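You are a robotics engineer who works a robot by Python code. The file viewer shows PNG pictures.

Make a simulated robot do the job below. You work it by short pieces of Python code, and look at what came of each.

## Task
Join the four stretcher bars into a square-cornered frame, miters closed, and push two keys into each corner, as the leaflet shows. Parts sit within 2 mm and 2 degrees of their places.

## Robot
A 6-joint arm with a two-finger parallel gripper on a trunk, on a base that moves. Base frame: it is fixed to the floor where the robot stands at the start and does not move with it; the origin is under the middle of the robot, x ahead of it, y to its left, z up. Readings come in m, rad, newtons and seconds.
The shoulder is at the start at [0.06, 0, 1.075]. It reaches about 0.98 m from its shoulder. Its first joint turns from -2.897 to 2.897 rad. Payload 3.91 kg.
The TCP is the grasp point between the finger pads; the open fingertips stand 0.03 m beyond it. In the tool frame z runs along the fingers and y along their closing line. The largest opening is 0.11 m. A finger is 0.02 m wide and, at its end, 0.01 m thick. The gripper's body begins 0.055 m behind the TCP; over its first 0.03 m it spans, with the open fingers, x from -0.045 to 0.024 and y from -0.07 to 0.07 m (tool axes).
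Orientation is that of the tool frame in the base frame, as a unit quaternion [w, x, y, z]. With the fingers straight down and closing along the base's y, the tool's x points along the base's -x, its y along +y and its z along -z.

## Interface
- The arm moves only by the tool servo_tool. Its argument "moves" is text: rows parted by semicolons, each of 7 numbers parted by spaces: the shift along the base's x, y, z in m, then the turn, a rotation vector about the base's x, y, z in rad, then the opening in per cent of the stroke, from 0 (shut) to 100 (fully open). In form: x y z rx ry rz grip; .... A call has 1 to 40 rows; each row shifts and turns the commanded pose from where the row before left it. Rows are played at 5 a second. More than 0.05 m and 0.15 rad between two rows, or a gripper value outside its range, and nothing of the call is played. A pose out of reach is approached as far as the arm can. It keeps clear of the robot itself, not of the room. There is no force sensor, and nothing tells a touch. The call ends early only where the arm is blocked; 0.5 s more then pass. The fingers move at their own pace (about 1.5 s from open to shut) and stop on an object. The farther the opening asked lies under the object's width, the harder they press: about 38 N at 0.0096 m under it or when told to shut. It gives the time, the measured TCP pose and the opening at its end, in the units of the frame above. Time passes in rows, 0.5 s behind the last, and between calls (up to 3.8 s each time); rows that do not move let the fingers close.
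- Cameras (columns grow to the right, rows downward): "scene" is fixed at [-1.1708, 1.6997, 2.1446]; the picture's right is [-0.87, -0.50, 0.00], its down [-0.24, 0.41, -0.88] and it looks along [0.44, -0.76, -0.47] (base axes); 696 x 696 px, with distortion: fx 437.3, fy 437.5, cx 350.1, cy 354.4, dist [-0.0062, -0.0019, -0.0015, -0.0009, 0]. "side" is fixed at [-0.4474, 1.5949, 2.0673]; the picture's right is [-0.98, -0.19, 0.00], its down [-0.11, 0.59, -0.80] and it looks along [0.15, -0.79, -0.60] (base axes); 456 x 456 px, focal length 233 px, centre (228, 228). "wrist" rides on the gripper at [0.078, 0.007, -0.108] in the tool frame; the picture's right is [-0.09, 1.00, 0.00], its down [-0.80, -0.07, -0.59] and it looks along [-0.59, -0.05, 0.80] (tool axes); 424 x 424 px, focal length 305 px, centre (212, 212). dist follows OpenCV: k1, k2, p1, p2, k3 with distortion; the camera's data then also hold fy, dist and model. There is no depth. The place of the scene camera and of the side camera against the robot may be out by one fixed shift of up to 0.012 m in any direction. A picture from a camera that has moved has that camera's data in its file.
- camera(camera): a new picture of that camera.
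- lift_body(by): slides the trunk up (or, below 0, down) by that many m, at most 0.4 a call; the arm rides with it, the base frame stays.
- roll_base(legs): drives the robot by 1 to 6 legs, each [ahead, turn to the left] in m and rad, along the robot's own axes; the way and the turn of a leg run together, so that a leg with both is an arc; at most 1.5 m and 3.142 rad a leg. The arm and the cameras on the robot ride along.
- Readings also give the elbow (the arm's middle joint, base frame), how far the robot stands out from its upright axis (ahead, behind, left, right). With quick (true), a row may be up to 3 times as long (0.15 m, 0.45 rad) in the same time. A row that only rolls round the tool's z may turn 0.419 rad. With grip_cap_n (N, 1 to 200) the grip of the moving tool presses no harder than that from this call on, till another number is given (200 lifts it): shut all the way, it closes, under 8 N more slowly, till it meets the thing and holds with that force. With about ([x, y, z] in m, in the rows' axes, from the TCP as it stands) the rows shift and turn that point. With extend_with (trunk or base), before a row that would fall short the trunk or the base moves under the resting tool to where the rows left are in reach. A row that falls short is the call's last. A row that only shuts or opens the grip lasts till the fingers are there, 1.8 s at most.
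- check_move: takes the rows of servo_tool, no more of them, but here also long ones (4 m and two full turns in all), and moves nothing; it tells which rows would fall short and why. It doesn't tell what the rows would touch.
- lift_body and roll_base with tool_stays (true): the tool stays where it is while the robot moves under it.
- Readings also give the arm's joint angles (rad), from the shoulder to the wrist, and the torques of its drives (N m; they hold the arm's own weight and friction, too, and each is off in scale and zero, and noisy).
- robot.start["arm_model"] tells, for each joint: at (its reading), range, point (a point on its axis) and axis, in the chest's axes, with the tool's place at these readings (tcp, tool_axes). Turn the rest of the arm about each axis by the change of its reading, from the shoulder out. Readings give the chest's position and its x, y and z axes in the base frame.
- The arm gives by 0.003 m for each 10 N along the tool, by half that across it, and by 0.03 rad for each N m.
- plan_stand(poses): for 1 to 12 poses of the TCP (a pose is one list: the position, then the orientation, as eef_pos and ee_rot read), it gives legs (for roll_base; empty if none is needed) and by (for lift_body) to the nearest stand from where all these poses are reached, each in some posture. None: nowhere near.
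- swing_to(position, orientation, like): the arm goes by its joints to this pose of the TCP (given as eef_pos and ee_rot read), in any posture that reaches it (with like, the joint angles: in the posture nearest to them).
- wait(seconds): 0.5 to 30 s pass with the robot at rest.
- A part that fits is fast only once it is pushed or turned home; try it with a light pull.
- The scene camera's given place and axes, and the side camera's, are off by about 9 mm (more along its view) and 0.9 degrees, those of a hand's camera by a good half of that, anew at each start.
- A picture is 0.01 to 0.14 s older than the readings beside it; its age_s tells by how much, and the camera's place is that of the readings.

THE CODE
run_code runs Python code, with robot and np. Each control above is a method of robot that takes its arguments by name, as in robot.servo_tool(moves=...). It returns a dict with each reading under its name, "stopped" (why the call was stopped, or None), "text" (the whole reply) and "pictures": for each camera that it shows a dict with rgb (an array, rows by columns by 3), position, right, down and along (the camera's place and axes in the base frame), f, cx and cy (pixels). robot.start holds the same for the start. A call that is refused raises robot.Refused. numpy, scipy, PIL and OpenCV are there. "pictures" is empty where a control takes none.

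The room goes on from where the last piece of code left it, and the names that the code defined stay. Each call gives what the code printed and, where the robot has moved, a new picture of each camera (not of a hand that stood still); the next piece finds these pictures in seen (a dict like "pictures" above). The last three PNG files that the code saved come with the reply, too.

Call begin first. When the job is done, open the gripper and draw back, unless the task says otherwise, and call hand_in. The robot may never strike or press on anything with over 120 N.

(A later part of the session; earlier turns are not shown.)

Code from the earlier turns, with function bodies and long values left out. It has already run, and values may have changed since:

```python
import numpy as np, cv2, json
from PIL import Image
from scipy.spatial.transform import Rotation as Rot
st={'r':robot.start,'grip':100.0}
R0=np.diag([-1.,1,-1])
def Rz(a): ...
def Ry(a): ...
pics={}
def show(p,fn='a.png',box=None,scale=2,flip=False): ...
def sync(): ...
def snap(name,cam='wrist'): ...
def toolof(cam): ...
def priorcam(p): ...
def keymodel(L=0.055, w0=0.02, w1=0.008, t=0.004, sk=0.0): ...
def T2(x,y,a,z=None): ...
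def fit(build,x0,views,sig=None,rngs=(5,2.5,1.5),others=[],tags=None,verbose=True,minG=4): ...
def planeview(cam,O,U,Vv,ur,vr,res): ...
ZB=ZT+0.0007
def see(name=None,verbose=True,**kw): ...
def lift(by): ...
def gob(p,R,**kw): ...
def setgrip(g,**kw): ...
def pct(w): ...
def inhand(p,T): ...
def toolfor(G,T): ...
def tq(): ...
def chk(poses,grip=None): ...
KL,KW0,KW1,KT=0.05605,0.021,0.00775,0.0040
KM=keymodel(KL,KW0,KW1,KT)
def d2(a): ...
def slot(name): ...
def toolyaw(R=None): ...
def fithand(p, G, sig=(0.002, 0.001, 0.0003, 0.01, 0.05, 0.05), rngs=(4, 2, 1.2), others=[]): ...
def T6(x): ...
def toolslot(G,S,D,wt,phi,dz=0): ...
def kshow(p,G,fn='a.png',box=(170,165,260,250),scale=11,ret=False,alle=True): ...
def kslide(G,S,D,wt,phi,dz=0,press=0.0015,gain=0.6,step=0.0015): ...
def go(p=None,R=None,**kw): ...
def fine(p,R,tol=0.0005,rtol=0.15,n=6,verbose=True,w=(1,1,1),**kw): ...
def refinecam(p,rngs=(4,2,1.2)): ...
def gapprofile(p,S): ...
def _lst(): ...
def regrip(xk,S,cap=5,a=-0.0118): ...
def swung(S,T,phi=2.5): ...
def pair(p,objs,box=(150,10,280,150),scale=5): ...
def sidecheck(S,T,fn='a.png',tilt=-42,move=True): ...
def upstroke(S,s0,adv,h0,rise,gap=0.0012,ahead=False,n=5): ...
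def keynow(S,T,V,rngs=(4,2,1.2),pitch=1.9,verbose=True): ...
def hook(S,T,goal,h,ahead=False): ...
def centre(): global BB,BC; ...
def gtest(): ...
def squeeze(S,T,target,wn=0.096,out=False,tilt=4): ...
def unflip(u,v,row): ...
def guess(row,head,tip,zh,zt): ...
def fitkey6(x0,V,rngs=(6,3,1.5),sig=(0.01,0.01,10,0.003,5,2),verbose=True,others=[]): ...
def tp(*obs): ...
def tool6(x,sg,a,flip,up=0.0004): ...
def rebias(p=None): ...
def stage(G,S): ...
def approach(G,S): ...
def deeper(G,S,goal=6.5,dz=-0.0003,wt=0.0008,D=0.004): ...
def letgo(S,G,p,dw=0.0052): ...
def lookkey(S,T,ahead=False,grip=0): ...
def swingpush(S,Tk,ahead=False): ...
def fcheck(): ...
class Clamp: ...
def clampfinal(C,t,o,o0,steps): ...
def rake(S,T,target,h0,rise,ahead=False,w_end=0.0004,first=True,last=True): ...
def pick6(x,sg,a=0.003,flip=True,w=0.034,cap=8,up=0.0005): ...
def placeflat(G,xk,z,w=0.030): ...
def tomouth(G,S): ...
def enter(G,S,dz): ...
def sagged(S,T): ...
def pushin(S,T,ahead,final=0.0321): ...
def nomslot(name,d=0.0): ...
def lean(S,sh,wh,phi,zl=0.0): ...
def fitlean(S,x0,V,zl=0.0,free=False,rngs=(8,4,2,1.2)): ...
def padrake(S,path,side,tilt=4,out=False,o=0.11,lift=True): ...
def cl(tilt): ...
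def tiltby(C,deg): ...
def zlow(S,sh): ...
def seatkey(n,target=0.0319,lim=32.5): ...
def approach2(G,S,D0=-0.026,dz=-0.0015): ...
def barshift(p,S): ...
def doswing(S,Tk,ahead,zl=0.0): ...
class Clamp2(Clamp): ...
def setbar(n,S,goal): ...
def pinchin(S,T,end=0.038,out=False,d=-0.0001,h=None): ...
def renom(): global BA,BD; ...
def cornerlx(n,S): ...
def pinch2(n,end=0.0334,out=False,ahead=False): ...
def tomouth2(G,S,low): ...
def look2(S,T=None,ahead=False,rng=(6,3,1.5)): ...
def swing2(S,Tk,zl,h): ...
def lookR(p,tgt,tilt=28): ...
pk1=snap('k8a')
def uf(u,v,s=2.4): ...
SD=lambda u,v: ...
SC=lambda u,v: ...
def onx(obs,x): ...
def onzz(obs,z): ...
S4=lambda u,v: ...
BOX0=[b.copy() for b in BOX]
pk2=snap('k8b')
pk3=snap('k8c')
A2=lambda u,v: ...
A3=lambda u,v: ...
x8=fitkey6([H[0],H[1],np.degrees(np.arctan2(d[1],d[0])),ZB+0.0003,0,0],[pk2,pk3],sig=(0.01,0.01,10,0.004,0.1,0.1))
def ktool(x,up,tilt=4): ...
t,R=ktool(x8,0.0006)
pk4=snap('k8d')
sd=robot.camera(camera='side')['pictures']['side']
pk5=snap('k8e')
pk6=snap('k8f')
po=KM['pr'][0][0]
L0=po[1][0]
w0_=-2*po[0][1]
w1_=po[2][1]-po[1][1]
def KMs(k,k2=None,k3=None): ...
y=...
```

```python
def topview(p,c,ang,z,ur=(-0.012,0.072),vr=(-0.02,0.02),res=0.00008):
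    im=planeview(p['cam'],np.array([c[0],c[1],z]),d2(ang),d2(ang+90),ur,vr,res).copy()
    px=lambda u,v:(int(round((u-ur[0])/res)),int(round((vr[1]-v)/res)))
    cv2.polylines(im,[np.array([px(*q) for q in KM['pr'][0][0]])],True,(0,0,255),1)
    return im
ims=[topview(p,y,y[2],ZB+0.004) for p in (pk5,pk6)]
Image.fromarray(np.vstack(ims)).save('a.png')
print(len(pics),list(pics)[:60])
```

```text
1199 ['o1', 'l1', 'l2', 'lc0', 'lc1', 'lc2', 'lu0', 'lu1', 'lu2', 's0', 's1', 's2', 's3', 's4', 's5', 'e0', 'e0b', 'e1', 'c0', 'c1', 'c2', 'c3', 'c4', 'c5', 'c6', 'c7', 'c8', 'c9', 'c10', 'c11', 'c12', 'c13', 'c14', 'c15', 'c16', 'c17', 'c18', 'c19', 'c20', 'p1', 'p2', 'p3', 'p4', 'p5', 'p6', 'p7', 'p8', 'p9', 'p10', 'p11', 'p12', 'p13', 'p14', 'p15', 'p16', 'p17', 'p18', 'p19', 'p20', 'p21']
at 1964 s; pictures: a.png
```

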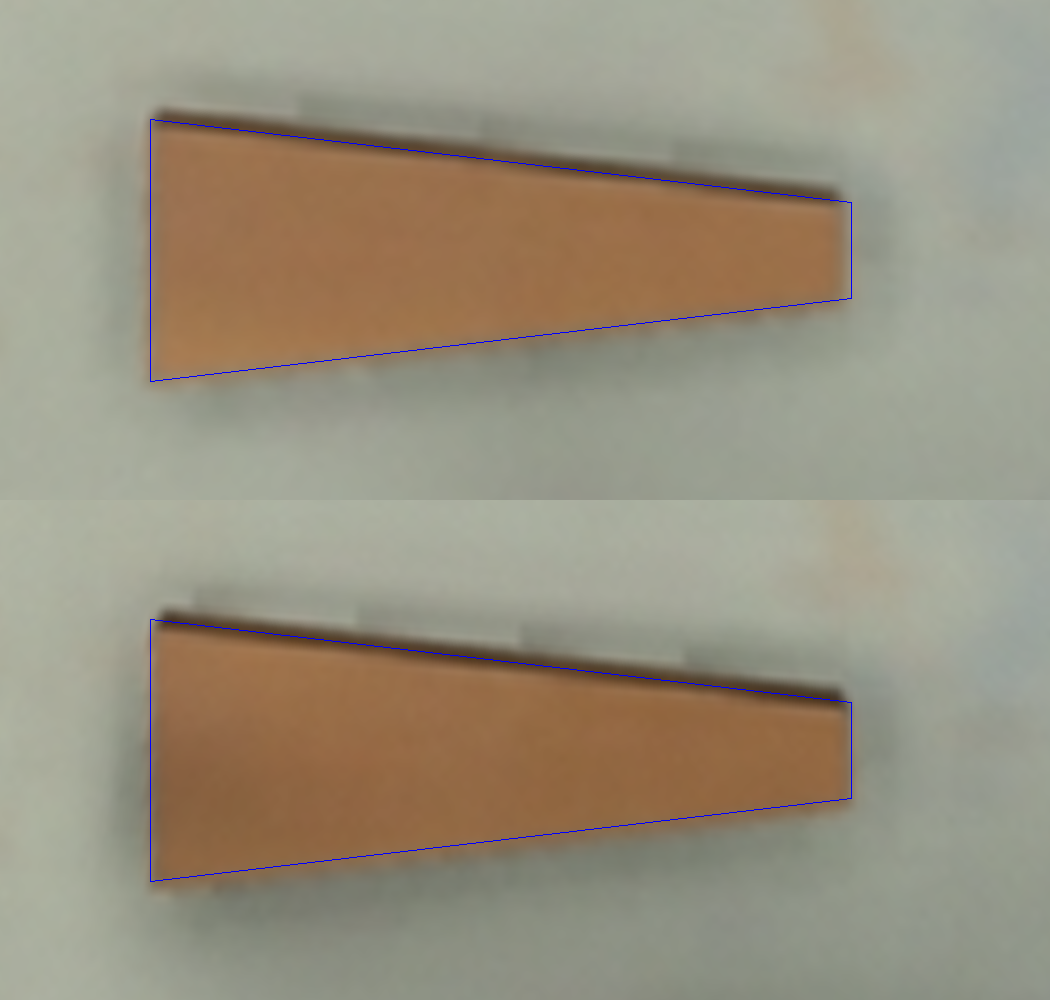

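```python
x8=np.array([0.9370,0.7925,92.7,ZB+0.0003,0,0]);t,R=ktool(x8,0.0003)
def est():
    p=snap('k8t');p['cam']=priorcam(p);p['t'],p['Rt']=toolof(p['cam']);p['nm']=0;return p
def goest(t,R,n=3,tol=0.0006,step=0.005):
    for i in range(n):
        gob(t,R,step=step,hold=1);p=est();e=p['t']-t;er=Rot.from_matrix(p['Rt']@R.T).as_rotvec()
        print('  err',(e*1000).round(2),np.degrees(er).round(2),tq())
        if np.abs(e).max()<tol: break
        assert np.abs(e).max()<0.005
        st['bias']=st['bias']+0.7*e;st['rb']=st['rb']+0.7*er
    return p
rebias(est())
p=goest(t+[0,0,0.015],R,n=2,step=0.008)
p=goest(t+[0,0,0.004],R,n=2)
p=goest(t,R,n=3,step=0.002)
show(p,'a.png',box=(110,90,330,240),scale=5)
```

```text
err [ 1.2  -1.33  0.22] [ 0.22 -0.18  0.21] [  0.16 -32.49  -8.37  -0.04   0.02  -0.02]
  err [ 0.27 -0.24  0.51] [-0.43 -0.06  0.26] [ -0.11 -33.29  -7.6    0.01  -0.12  -0.02]
  err [-0.54  1.14 -1.01] [-0.4  -0.03  0.22] [  0.11 -33.34  -7.52  -0.06  -0.1    0.05]
  err [-0.3   1.4  -1.12] [-0.06 -0.1  -0.06] [ -0.08 -32.86  -8.17  -0.15   0.     0.07]
  err [ 0.75 -1.17 -0.03] [ 0.03 -0.13 -0.11] [  0.01 -33.82  -7.93  -0.05   0.02   0.01]
  err [ 0.45 -0.53  0.01] [-0.06 -0.14 -0.01] [ -0.26 -32.76  -8.08  -0.12  -0.14   0.06]
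at 1969 s; pictures: scene, wrist, side, a.png
```

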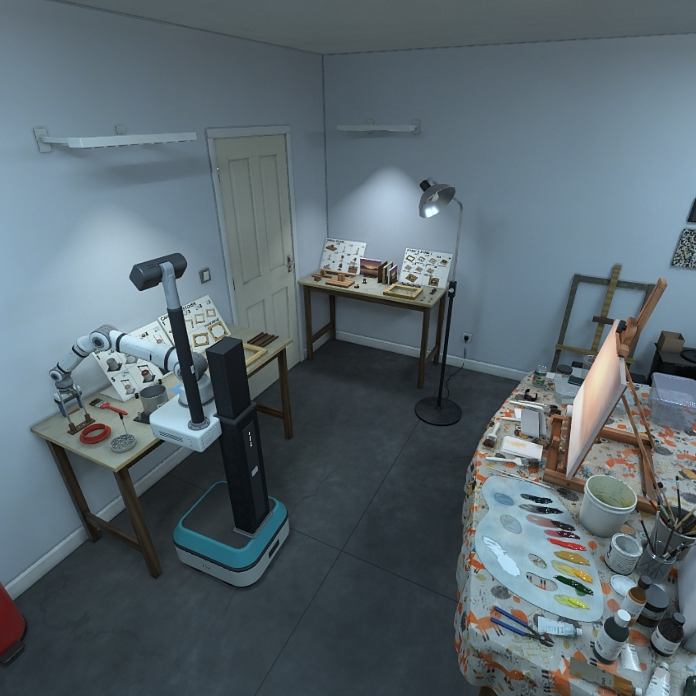

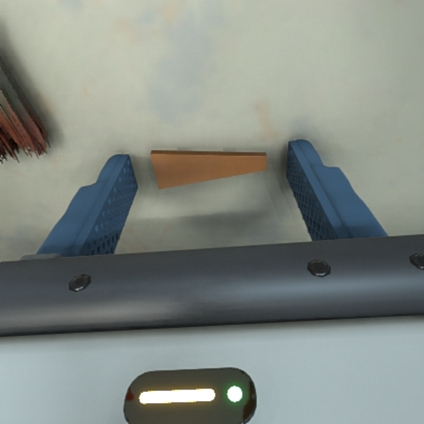

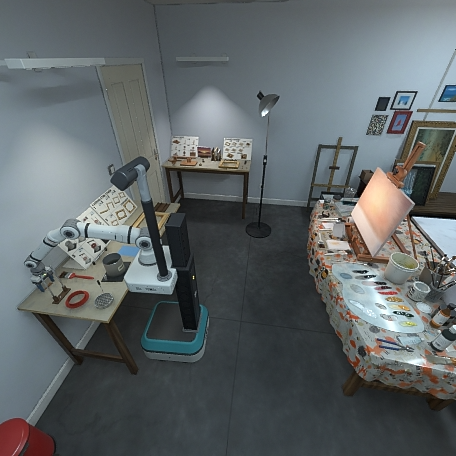

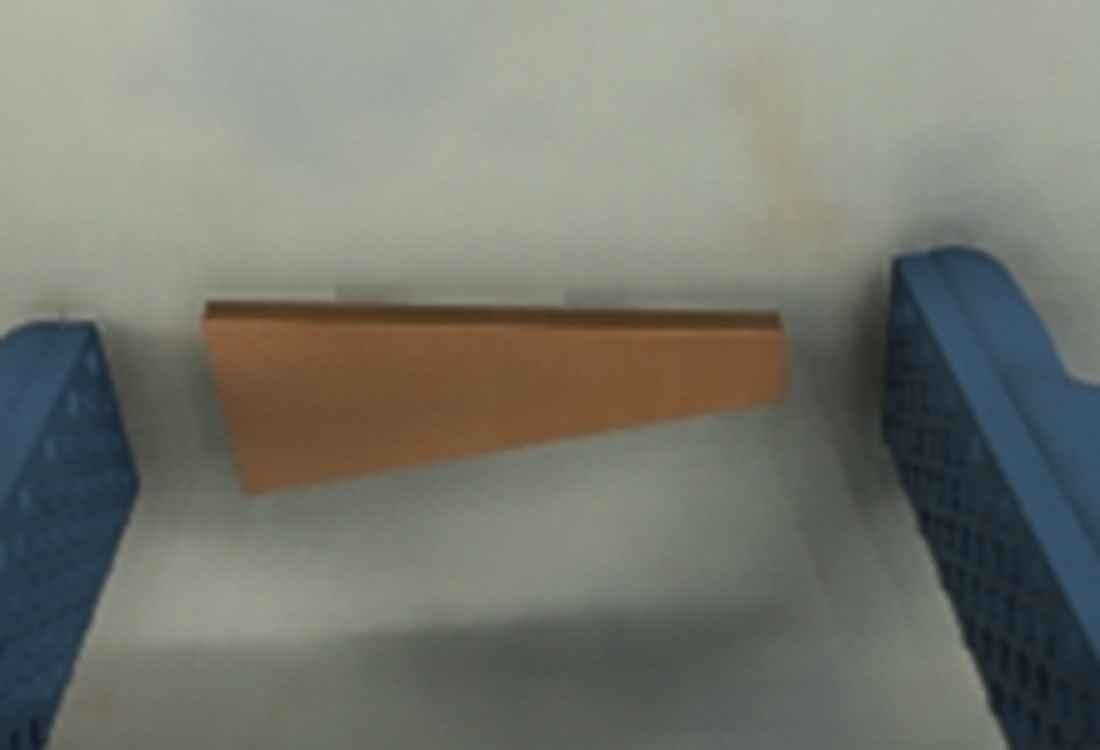

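```python
print(setgrip(0,grip_cap_n=12),setgrip(0));st['tight']=False
pa=est()
go(st['cp']+[0,0,0.008],step=0.004,quiet=True);go(st['cp']+[-0.001,0,0.025],step=0.01,quiet=True,hold=1)
pb=est();print(st['r']['opening'])
Image.fromarray(np.vstack([q['rgb'][120:230,120:310] for q in (pa,pb)])).resize((950,1100),Image.LANCZOS).save('a.png')
```

```text
0.0551 0.0553
0.0553
at 1973 s; pictures: scene, wrist, side, a.png
```

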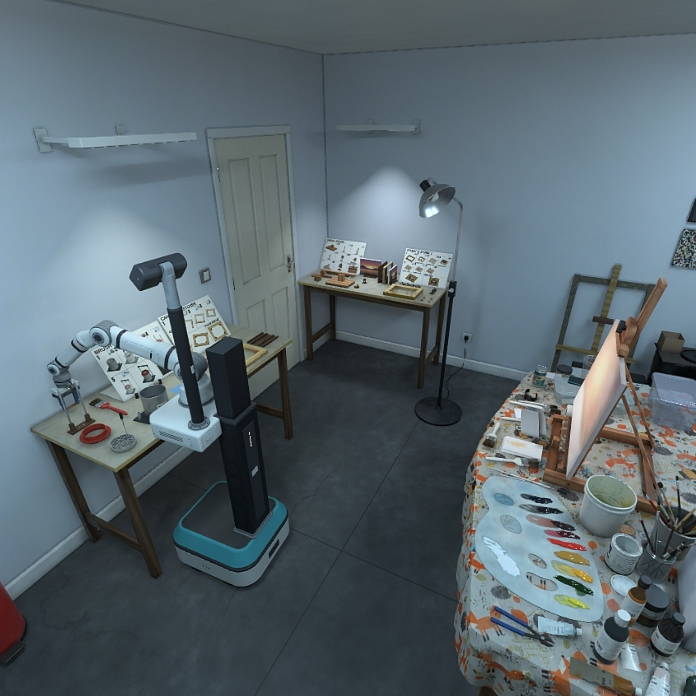

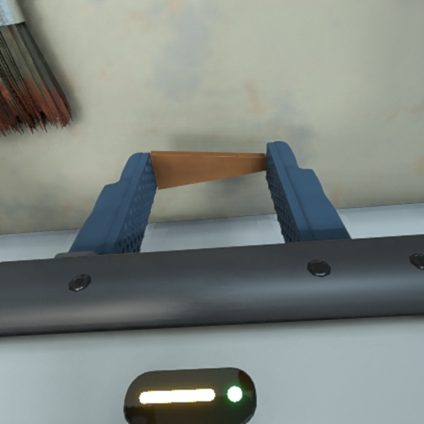

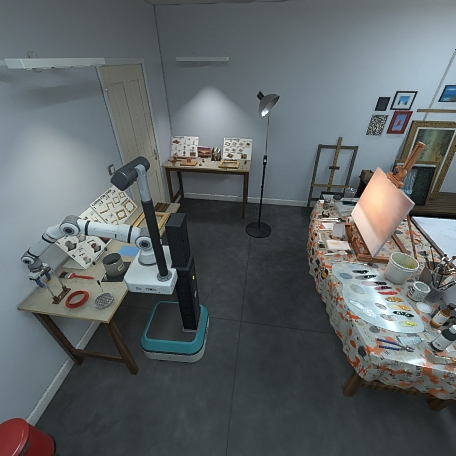

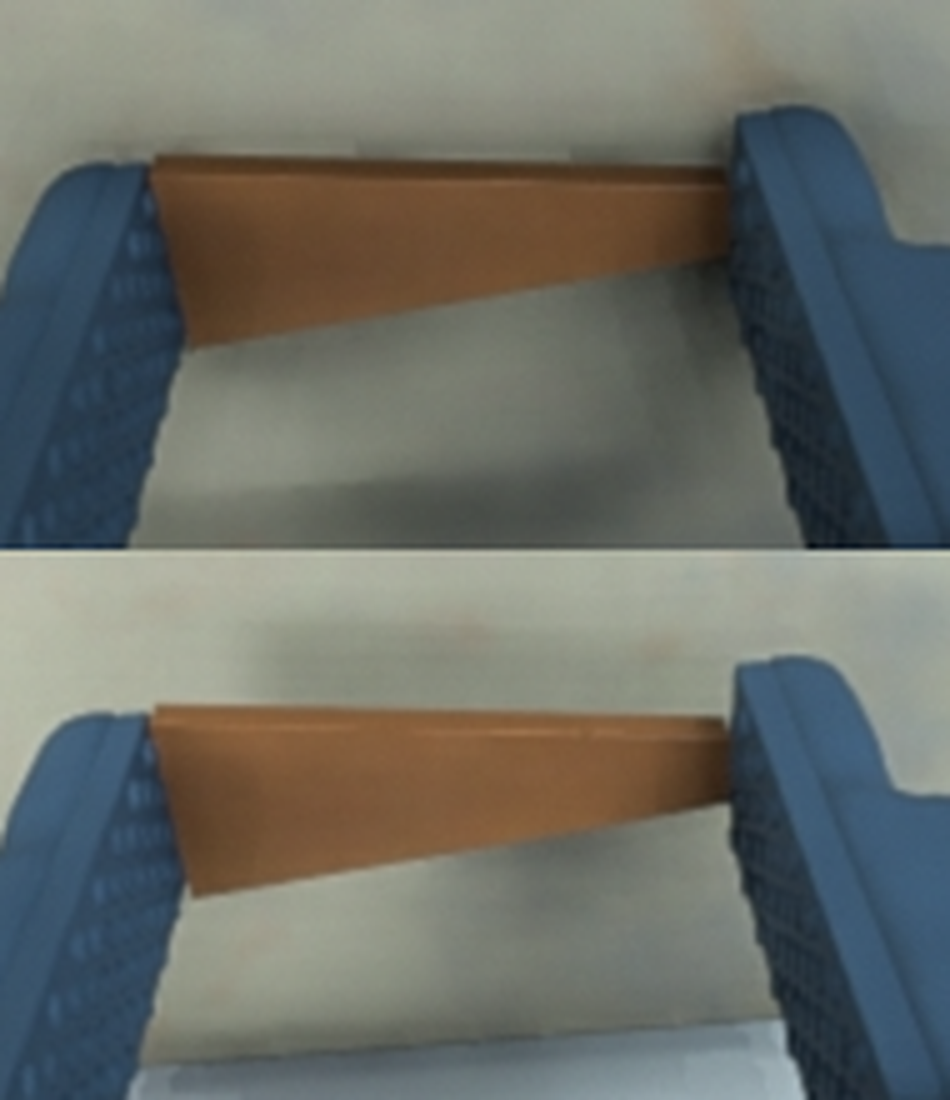

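```python
G8=inhand(pa,T6(np.r_[(pa['t']+0.0312*pa['Rt'][:,2]-KL/2*d2(92.7))[:2],92.7,ZB+0.0003,0,0]))
go([0.928,0.82,1.00],step=0.015,quiet=True);pc=est();print(st['r']['opening'])
go([0.922,0.815,1.14],step=0.015,quiet=True)
go([0.74,0.72,1.14],step=0.02,quiet=True)
go([0.70,0.45,1.08],step=0.02,quiet=True)
go([0.675,0.28,0.96],step=0.02,hold=1)
pd=est();print(st['r']['opening'])
Image.fromarray(np.vstack([q['rgb'][120:230,120:310] for q in (pc,pd)])).resize((950,1100),Image.LANCZOS).save('a.png')
```

```text
0.0553
at [0.6733 0.2775 0.9616] err mm [-1.7 -2.5  1.6] fk [-0.7 -2.1  1.6] rot [ 0.16 -0.12 -0.07] open 0.0553 t 1986.4
0.0553
at 1986 s; pictures: scene, wrist, side, a.png
```

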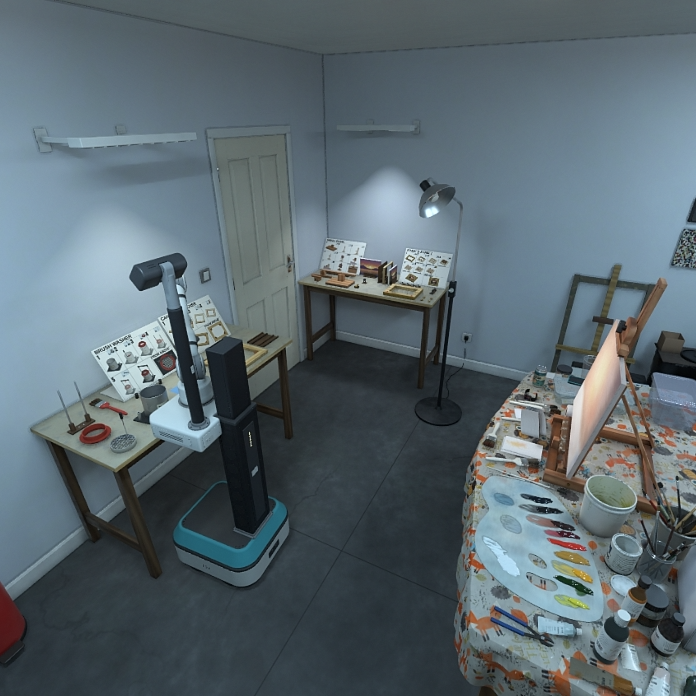

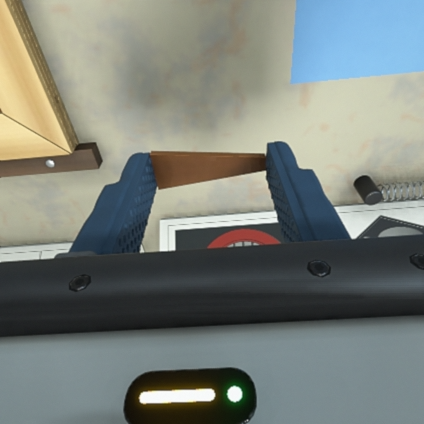

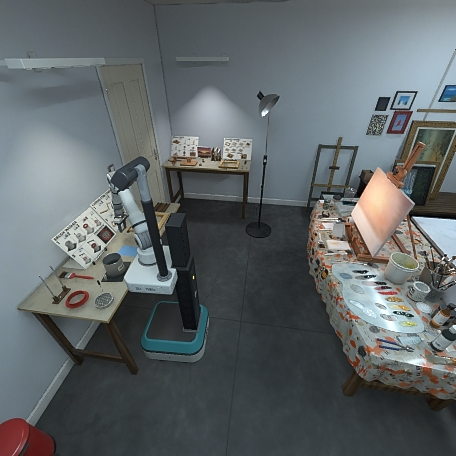

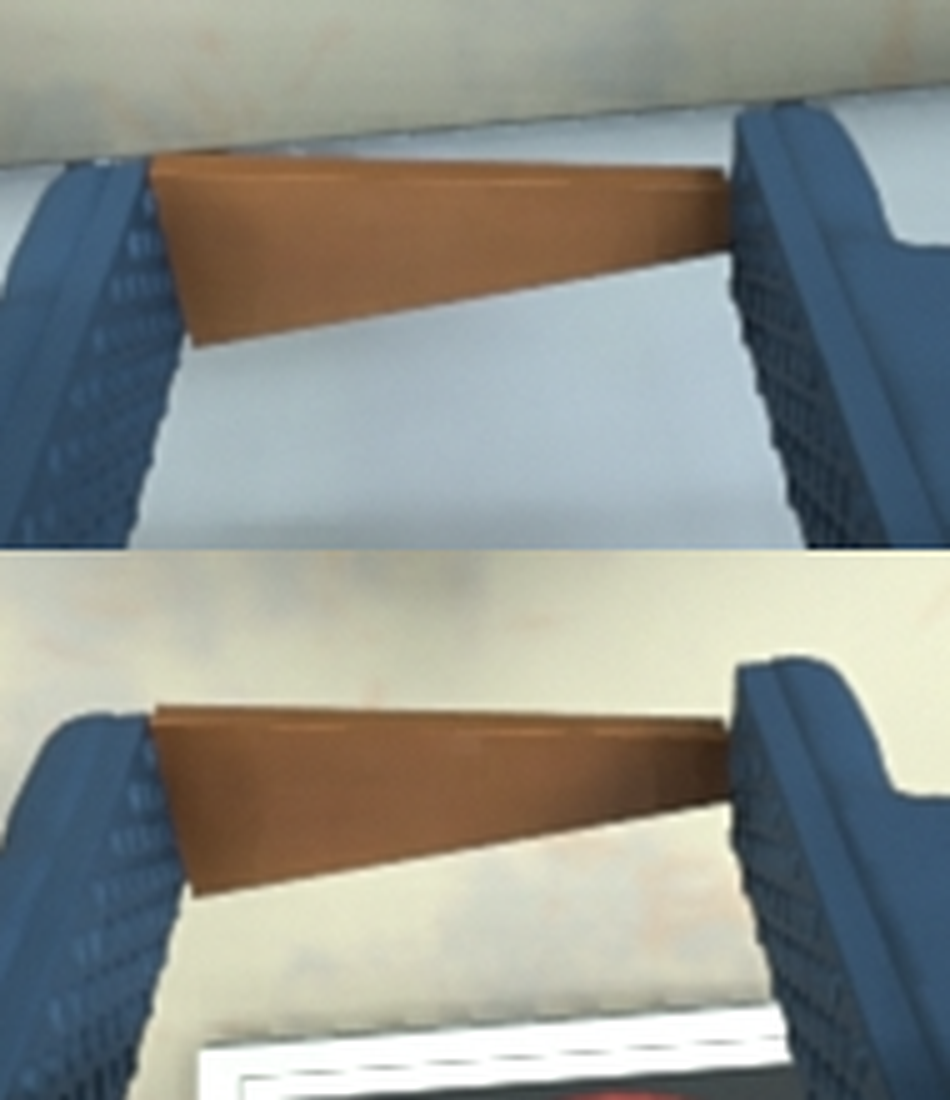

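```python
p=see();rebias(p)
xk=[0.676,0.252,92.7]
t,R=toolfor(G8,T2(*xk,ZB+0.0003));print(t)
p=fine(t+[0,0,0.02],R,tol=0.001,rtol=0.4,n=3)
p=fine(t+[0,0,0.003],R,tol=0.0007,rtol=0.4,n=3,step=0.005)
p=fine(t+[0,0,0.0003],R,tol=0.0006,rtol=0.5,n=3,w=(0.6,0.6,1))
print(setgrip(pct(0.068),grip_cap_n=200));go(st['cp']+[0,0,0.04],step=0.01,quiet=True,hold=1)
p=see();x8=fitkey6([*xk,ZB+0.0003,0,0],[p],sig=(0.01,0.01,10,0.002,0.1,0.1))
```

```text
loc n 59 tool [0.6743 0.2776 0.9613] vs prior [ 0.66 -0.26  0.13] vs cmd [-0.71 -2.4   1.33] sd [0.16 0.16 0.26]
[0.6726 0.2798 0.8522]
fine 2 err mm [-0.25 -0.44  0.13] deg [ 0.14  0.08 -0.04] n 29 open 0.0553
fine 2 err mm [-0.56  0.62 -0.16] deg [0.13 0.17 0.12] n 19 open 0.0553
fine 1 err mm [-0.23  0.58  0.24] deg [0.11 0.11 0.05] n 19 open 0.0553
0.0683
loc n 49 tool [0.673  0.2796 0.8924] vs prior [ 0.17 -0.35 -0.27] vs cmd [ 2.2  -2.43  0.82] sd [0.09 0.1  0.14]
key [0.6764 0.2524] yaw 92.6 zhead -0.64 ztip -0.64 pitch -0.0 roll -0.0 n 87 med 0.07 sd [0.3  0.13 0.16 0.63 0.1  0.1 ]
at 1993 s; pictures: scene, wrist, side
```

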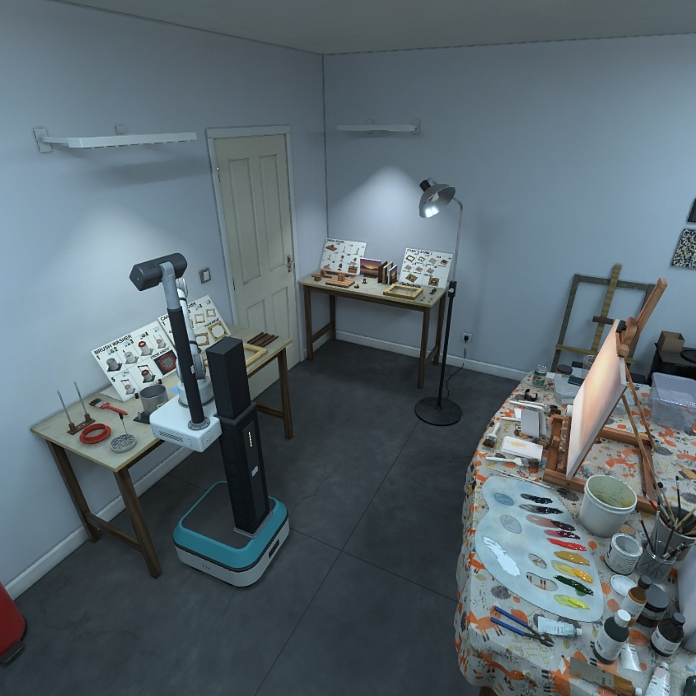

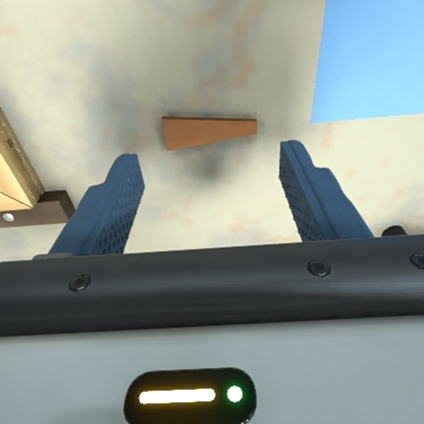

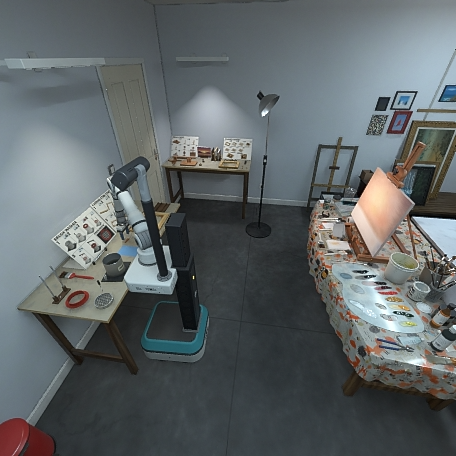

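```python
go([0.64,0.32,1.12],Rz(0)@R0,step=0.03,quiet=True)
go([0.61,0.62,1.28],Rz(6)@R0,step=0.04,quiet=True)
bx,by,bh=st['r']['robot x, y, heading'];a=np.arctan2(by,bx-0.002)
r=robot.roll_base(legs=[[0,float(a-bh)],[-float(np.hypot(by,bx-0.002)),0],[0,-float(a)]]);st['r']=r;sync();print(r['robot x, y, heading'],r['stopped'])
r=lift(-0.2);sync();print(r['text'])
```

```text
[0.0052, -0.0005, 0.012] None
clock: 2011.2
eef_pos: [0.4117, -0.0074, 1.0807]
ee_rot: [0.002, -0.001, 1.0, 0.0]
opening: 0.0683
joint angles: [0.031, -0.143, 0.0, 2.011, 0.0, 1.271, -0.023]
joint torques: [-0.06, -8.25, -0.62, -9.0, -0.04, 0.01, 0.01]
elbow: [0.0474, -0.0035, 1.3597]
trunk travel left (down, up): [-0.381, 0.229]
robot x, y, heading: [0.0052, -0.0005, 0.012]
stands out: [0.451, 0.26, 0.263, 0.263]
chest position: [0.0054, -0.0017, 0.9569]
chest axes: [[0.9999, 0.0108, -0.0001], [-0.0108, 0.9999, -0.0001], [0.0001, 0.0001, 1.0]]
at 2011 s; pictures: scene, wrist, side
```

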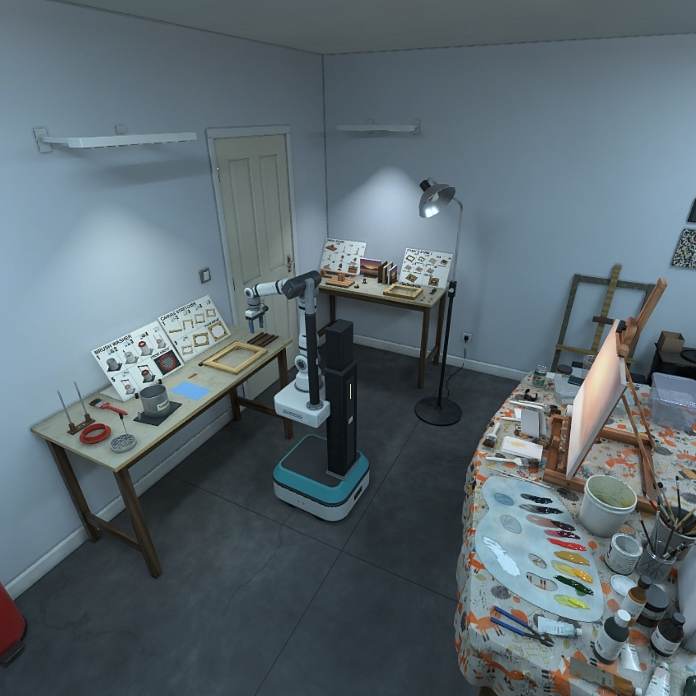

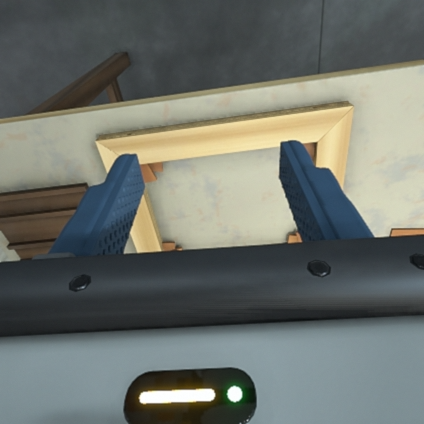

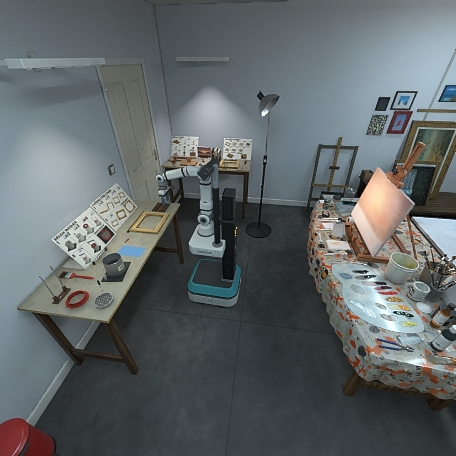

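```python
BOX=[b.copy() for b in BOX0];st['sx'],st['sy']=0.065,0.0
st['bias']=np.zeros(3);st['rb']=np.zeros(3)
go([0.55,0.0,0.98],R0,quiet=True,hold=1);p=see();rebias(p)
fcheck()
```

```text
loc n 120 tool [0.5489 0.0001 0.9801] vs prior [ 0.61 -0.2   0.63] vs cmd [-1.14  0.1   0.12] sd [0.14 0.15 0.15]
A [-0.44  2.17 89.94] B [-127.23 -150.8    -0.2 ] C [-127.23  155.04  180.18] D [-254.08    2.18  -89.76] size 253.64 305.84
B [0.17, 0.62, 1.06]  C [0.92, 0.52, 0.13]  D [0.67, 0.03, -0.61]
CA D 24.97 wt -0.07 sh 31.44 wh -0.15 phi -0.08 ztip 0.39 zhead -1.49 pitch 1.93 roll 0.01 | n 50 med 0.14 sd [0.13 0.17 0.2 ] [0.29 0.28 0.36]
CD D 23.96 wt -0.44 sh 32.45 wh -0.23 phi 0.21 ztip 0.40 zhead -1.46 pitch 1.90 roll 0.00 | n 26 med 0.10 sd [0.14 0.26 0.2 ] [0.29 0.29 0.48]
AC D 24.50 wt -0.43 sh 31.91 wh -0.49 phi -0.05 ztip 0.41 zhead -1.43 pitch 1.89 roll -0.00 | n 27 med 0.13 sd [0.13 0.33 0.2 ] [0.29 0.29 0.54]
BD D 24.30 wt -0.00 sh 32.12 wh 0.08 phi 0.09 ztip 0.42 zhead -1.40 pitch 1.86 roll -0.01 | n 44 med 0.21 sd [0.17 0.22 0.2 ] [0.29 0.29 0.44]
DB D 23.13 wt 0.56 sh 33.28 wh 0.64 phi 0.08 ztip 0.37 zhead -1.50 pitch 1.91 roll -0.01 | n 26 med 0.14 sd [0.16 0.34 0.2 ] [0.29 0.29 0.55]
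BA D 25.02 wt 0.07 sh 31.39 wh 0.25 phi 0.18 ztip 0.41 zhead -1.45 pitch 1.90 roll 0.00 | n 29 med 0.09 sd [0.11 0.32 0.2 ] [0.29 0.29 0.52]
AB D 23.66 wt -0.22 sh 32.75 wh -0.26 phi -0.05 ztip 0.43 zhead -1.37 pitch 1.84 roll 0.01 | n 48 med 0.18 sd [0.12 0.17 0.2 ] [0.29 0.28 0.34]
at 2020 s; pictures: scene, wrist, side, a.png
```

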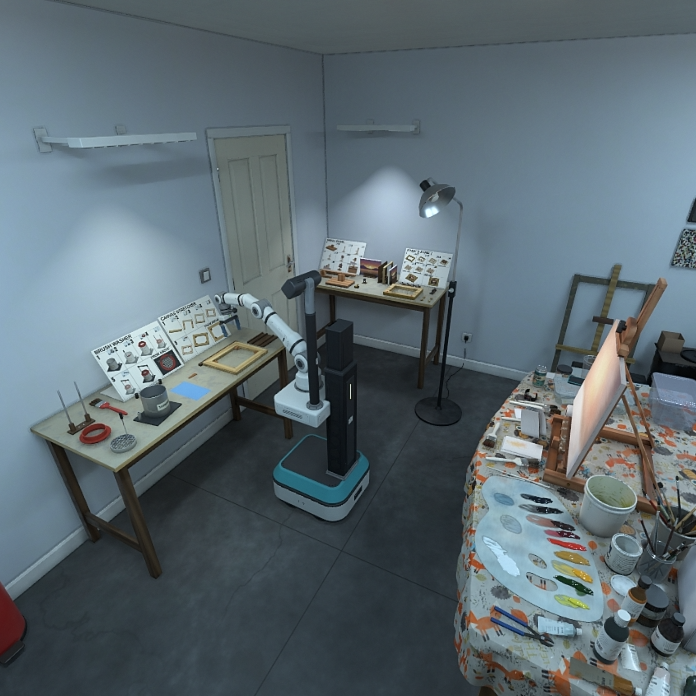

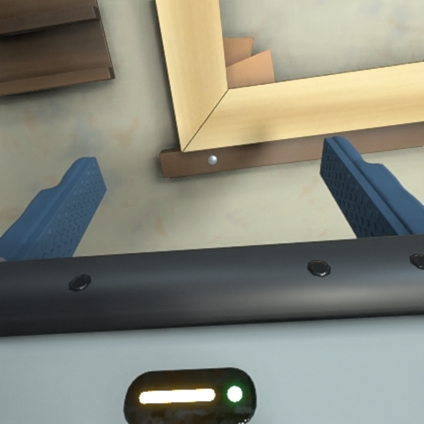

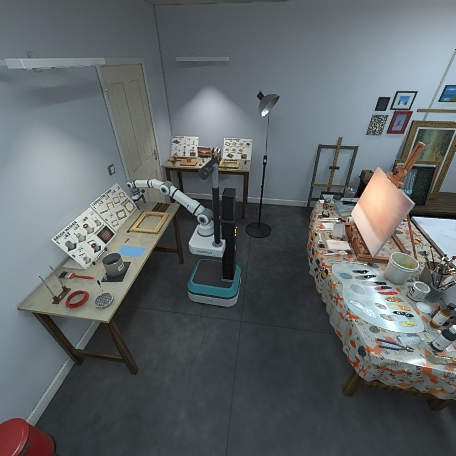

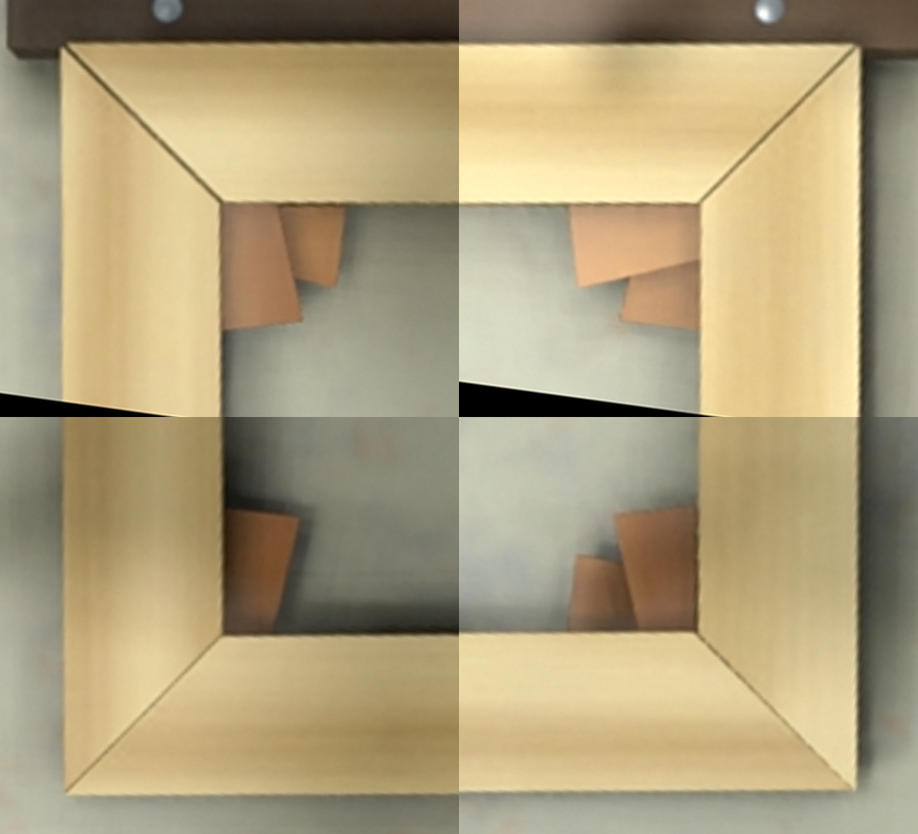

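```python
S=slot('DC');print(S)
x8[3]=ZB+0.0003;x8[4:]=0
t,R,n=tool6(x8,S['sg'],0.003,True,0.0006);print(t,toolyaw(R))
gob([0.62,0.10,0.95],Rz(-30)@R0)
chk([(t+[0,0,0.06],R),(t,R)])
p,G=pick6(x8,S['sg'],a=0.003,flip=True,up=0.0006)
```

```text
{'O': array([0.5017, 0.1141, 0.    ]), 'es': array([ 0.0524, -0.9986,  0.    ]), 'ew': array([ 0.9986,  0.0524, -0.    ]), 'sg': np.float64(1.0), 'h': 0.0119, 'ang': np.float64(-86.9955068089665), 'name': 'DC'}
[0.6763 0.2542 0.8511] -94.1734121516712
every row is in reach
key [0.6764 0.2527] yaw 92.6 zhead 0.14 ztip 0.01 pitch -0.1 roll -0.1 n 111 med 0.24 sd [0.08 0.1  0.14 0.18 0.29 0.3 ]
nm 48
fine 1 err mm [ 0.42 -0.14 -0.49] deg [0.17 0.3  0.17] n 26 open 0.0344
key [0.6769 0.2527] yaw 93.2 zhead 0.01 ztip -1.51 pitch -1.6 roll -0.3 n 100 med 0.13 sd [0.09 0.13 0.16 0.18 0.79 0.49]
open 0.0202 tips above plane -0.11
  in hand: shift mm [ 0.53 -0.3   0.52] roll,pitch,yaw [ 0.3  -3.46 -0.54] n 106 med 0.13 sd [0.12 0.08 0.24] [0.53 0.68 0.16]
at 2034 s; pictures: scene, wrist, side
```

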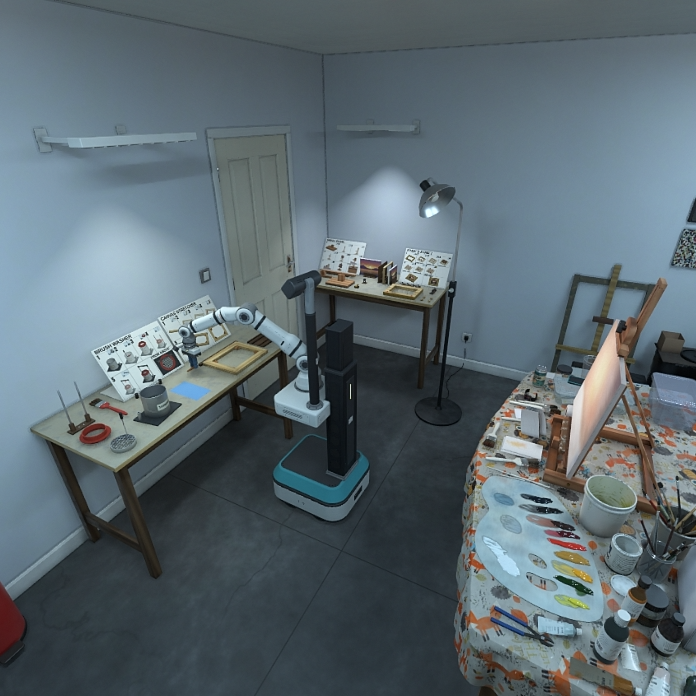

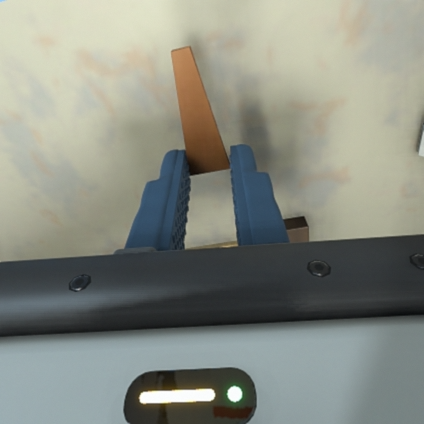

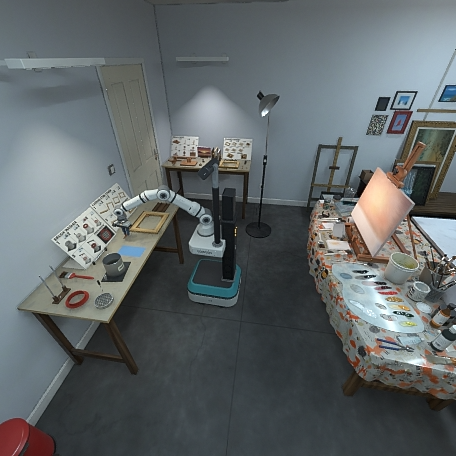

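```python
p,G=stage(G,S)
t,R=toolslot(G,S,-0.026,0.002,15,0.0003);print(t,toolyaw(R))
kshow(p,G,box=(150,130,290,260),scale=6)
```

```text
fine 2 err mm [ 0.21 -0.01  0.18] deg [ 0.33 -0.17 -0.05] n 34 open 0.0202
fit [  0.7254    0.19454 -88.13911] n 109 med|e| 0.27 sd [0.00007 0.00009 0.11807]
staged [ 10.86 186.26 -90.9 ]
fit [  0.72552   0.19424 -88.45658] n 55 med|e| 0.14 sd [0.00012 0.00018 0.23685]
fine 2 err mm [-0.5  -0.7   0.14] deg [ 0.06 -0.08  0.15] n 46 open 0.032
fit [  0.7248    0.19398 -87.61113] n 42 med|e| 0.10 sd [0.0002  0.00012 0.35897]
open 0.0205 height error -0.05 n 46 [0.05 0.08 0.1 ] moved [-0.74 -0.23  0.85]
  in hand: shift mm [-0.02  0.29 -0.01] roll,pitch,yaw [ 0.07 -0.19  0.04] n 33 med 0.10 sd [0.47 0.17 0.29] [0.57 0.36 0.36]
[0.5358 0.0267 0.8513] 107.26535912285118
at 2061 s; pictures: scene, wrist, side, a.png
```

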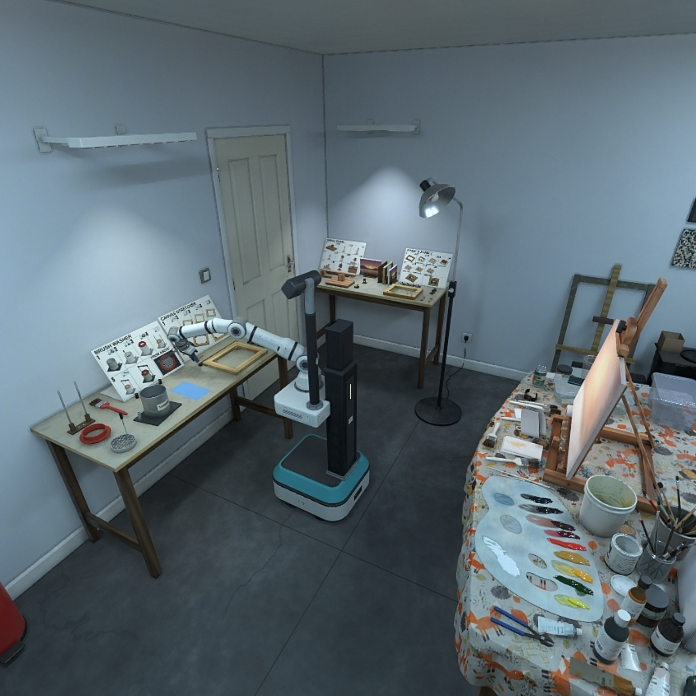

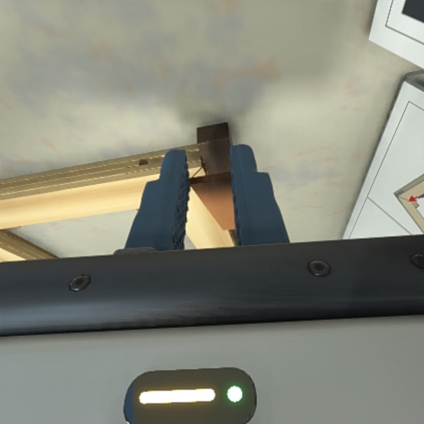

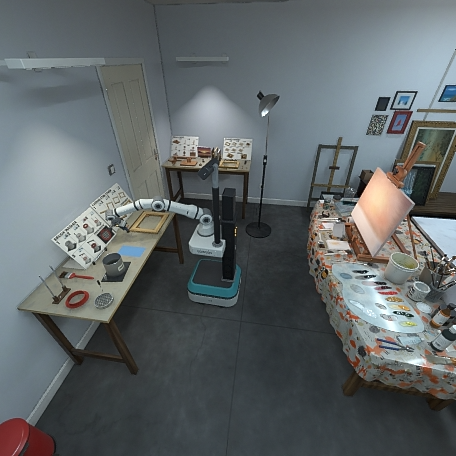

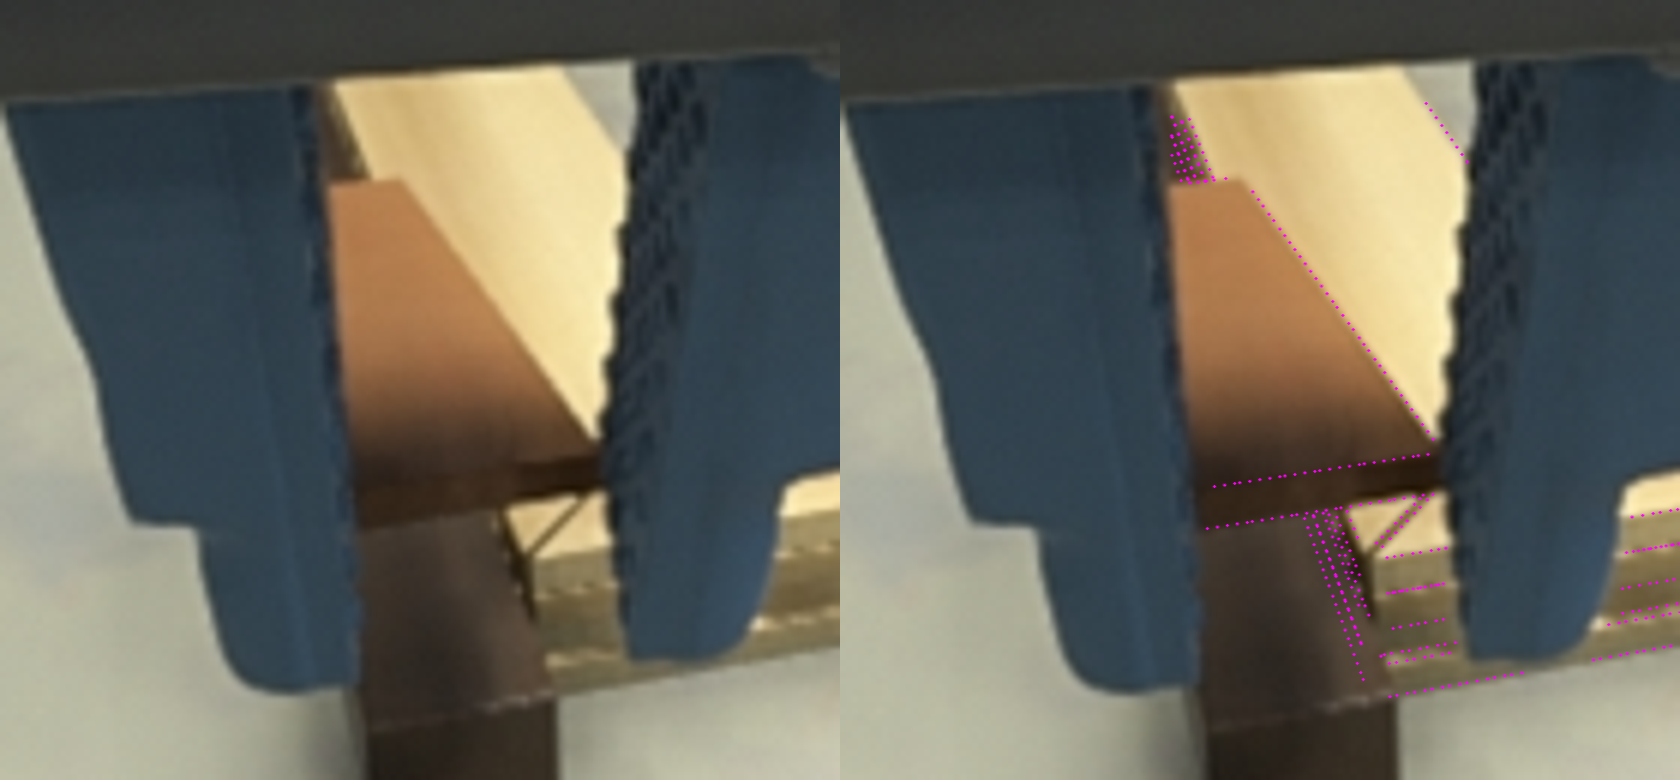

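```python
chk([(np.array([0.62,0.12,0.91]),Rz(6)@R0),(t+[0,0,0.06],R),(t,R),(t+[0,0.035,0],R)])
p,G,dz=tomouth2(G,S,0.0003)
```

```text
every row is in reach
fine 2 err mm [-0.18 -0.4  -0.26] deg [-0.19  0.01  0.05] n 25 open 0.0205
  in hand: shift mm [-0.37 -0.12  0.03] roll,pitch,yaw [-0.21  0.04  0.04] n 50 med 0.13 sd [0.43 0.15 0.28] [0.48 0.24 0.31]
fine 4 err mm [-0.31 -0.7   0.38] deg [ 0.19 -0.2   0.21] n 20 open 0.0205
  in hand: shift mm [-0.08  0.02  0.06] roll,pitch,yaw [-0.11 -0.24  0.18] n 48 med 0.08 sd [0.43 0.17 0.28] [0.47 0.25 0.28]
D -26.87 wt 1.37 sh 81.29 wh 16.35 phi 15.39 ztip 3.08 zhead 2.51 pitch 0.58 roll -0.49
aim D -24.0: D -23.97 wt 1.14 sh 78.49 wh 15.72 phi 14.96 ztip 0.78 zhead 0.28 pitch 0.51 roll -0.02 | tips 0.17 n 19 rot [0.16 0.27 0.17]
aim D -21.0: D -20.59 wt 1.67 sh 75.11 wh 16.23 phi 14.96 ztip 1.41 zhead 1.12 pitch 0.30 roll -0.23 | tips 1.04 n 21 rot [ 0.06 -0.01  0.16]
Traceback (most recent call last):
  File "code188", line 2, in <module>
    p,G,dz=tomouth2(G,S,0.0003)
           ~~~~~~~~^^^^^^^^^^^^
  File "code150", line 6, in tomouth2
    assert abs(ks['ztip']-low*1000)<0.8
           ^^^^^^^^^^^^^^^^^^^^^^^^^^^^
AssertionError
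at 2075 s; pictures: scene, wrist, side
```

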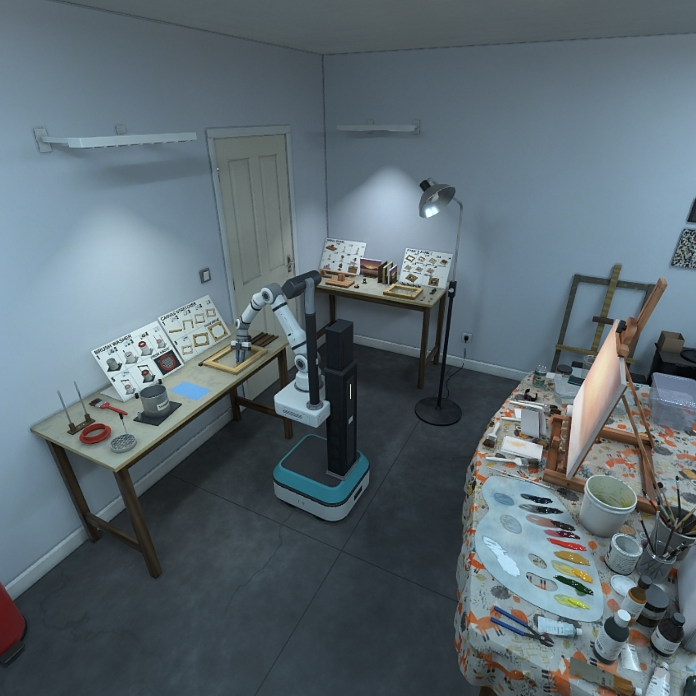

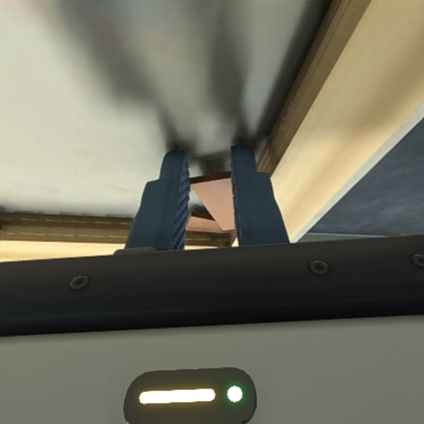

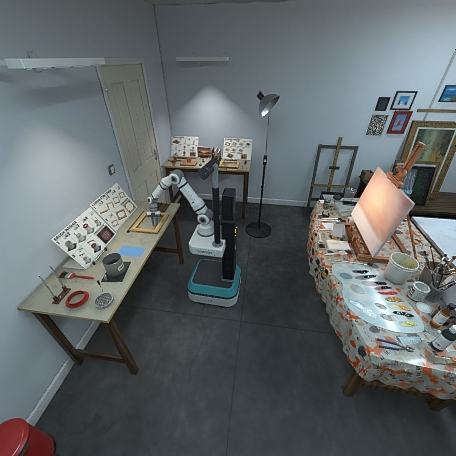

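```python
p=st['p'];G=fithand(p,G)
for D in (-0.0195,-0.018):
    p,ks=kslide(G,S,D,0.0016,14.8,dz=0.0003,press=0.0016,step=0.002)
kshow(p,G,box=(170,165,260,250),scale=7)
```

```text
  in hand: shift mm [-0.39 -0.15  0.05] roll,pitch,yaw [-0.17 -0.22  0.3 ] n 49 med 0.09 sd [0.42 0.14 0.28] [0.46 0.24 0.24]
aim D -19.5: D -19.60 wt 1.19 sh 74.11 wh 15.83 phi 15.03 ztip 1.14 zhead 0.81 pitch 0.34 roll -0.10 | tips 0.77 n 19 rot [ 0.06 -0.03  0.23]
aim D -18.0: D -17.31 wt 0.50 sh 71.93 wh 14.70 phi 14.57 ztip 0.54 zhead 0.20 pitch 0.35 roll 0.00 | tips 0.16 n 18 rot [ 0.02  0.07 -0.23]
at 2077 s; pictures: scene, wrist, side, a.png
```

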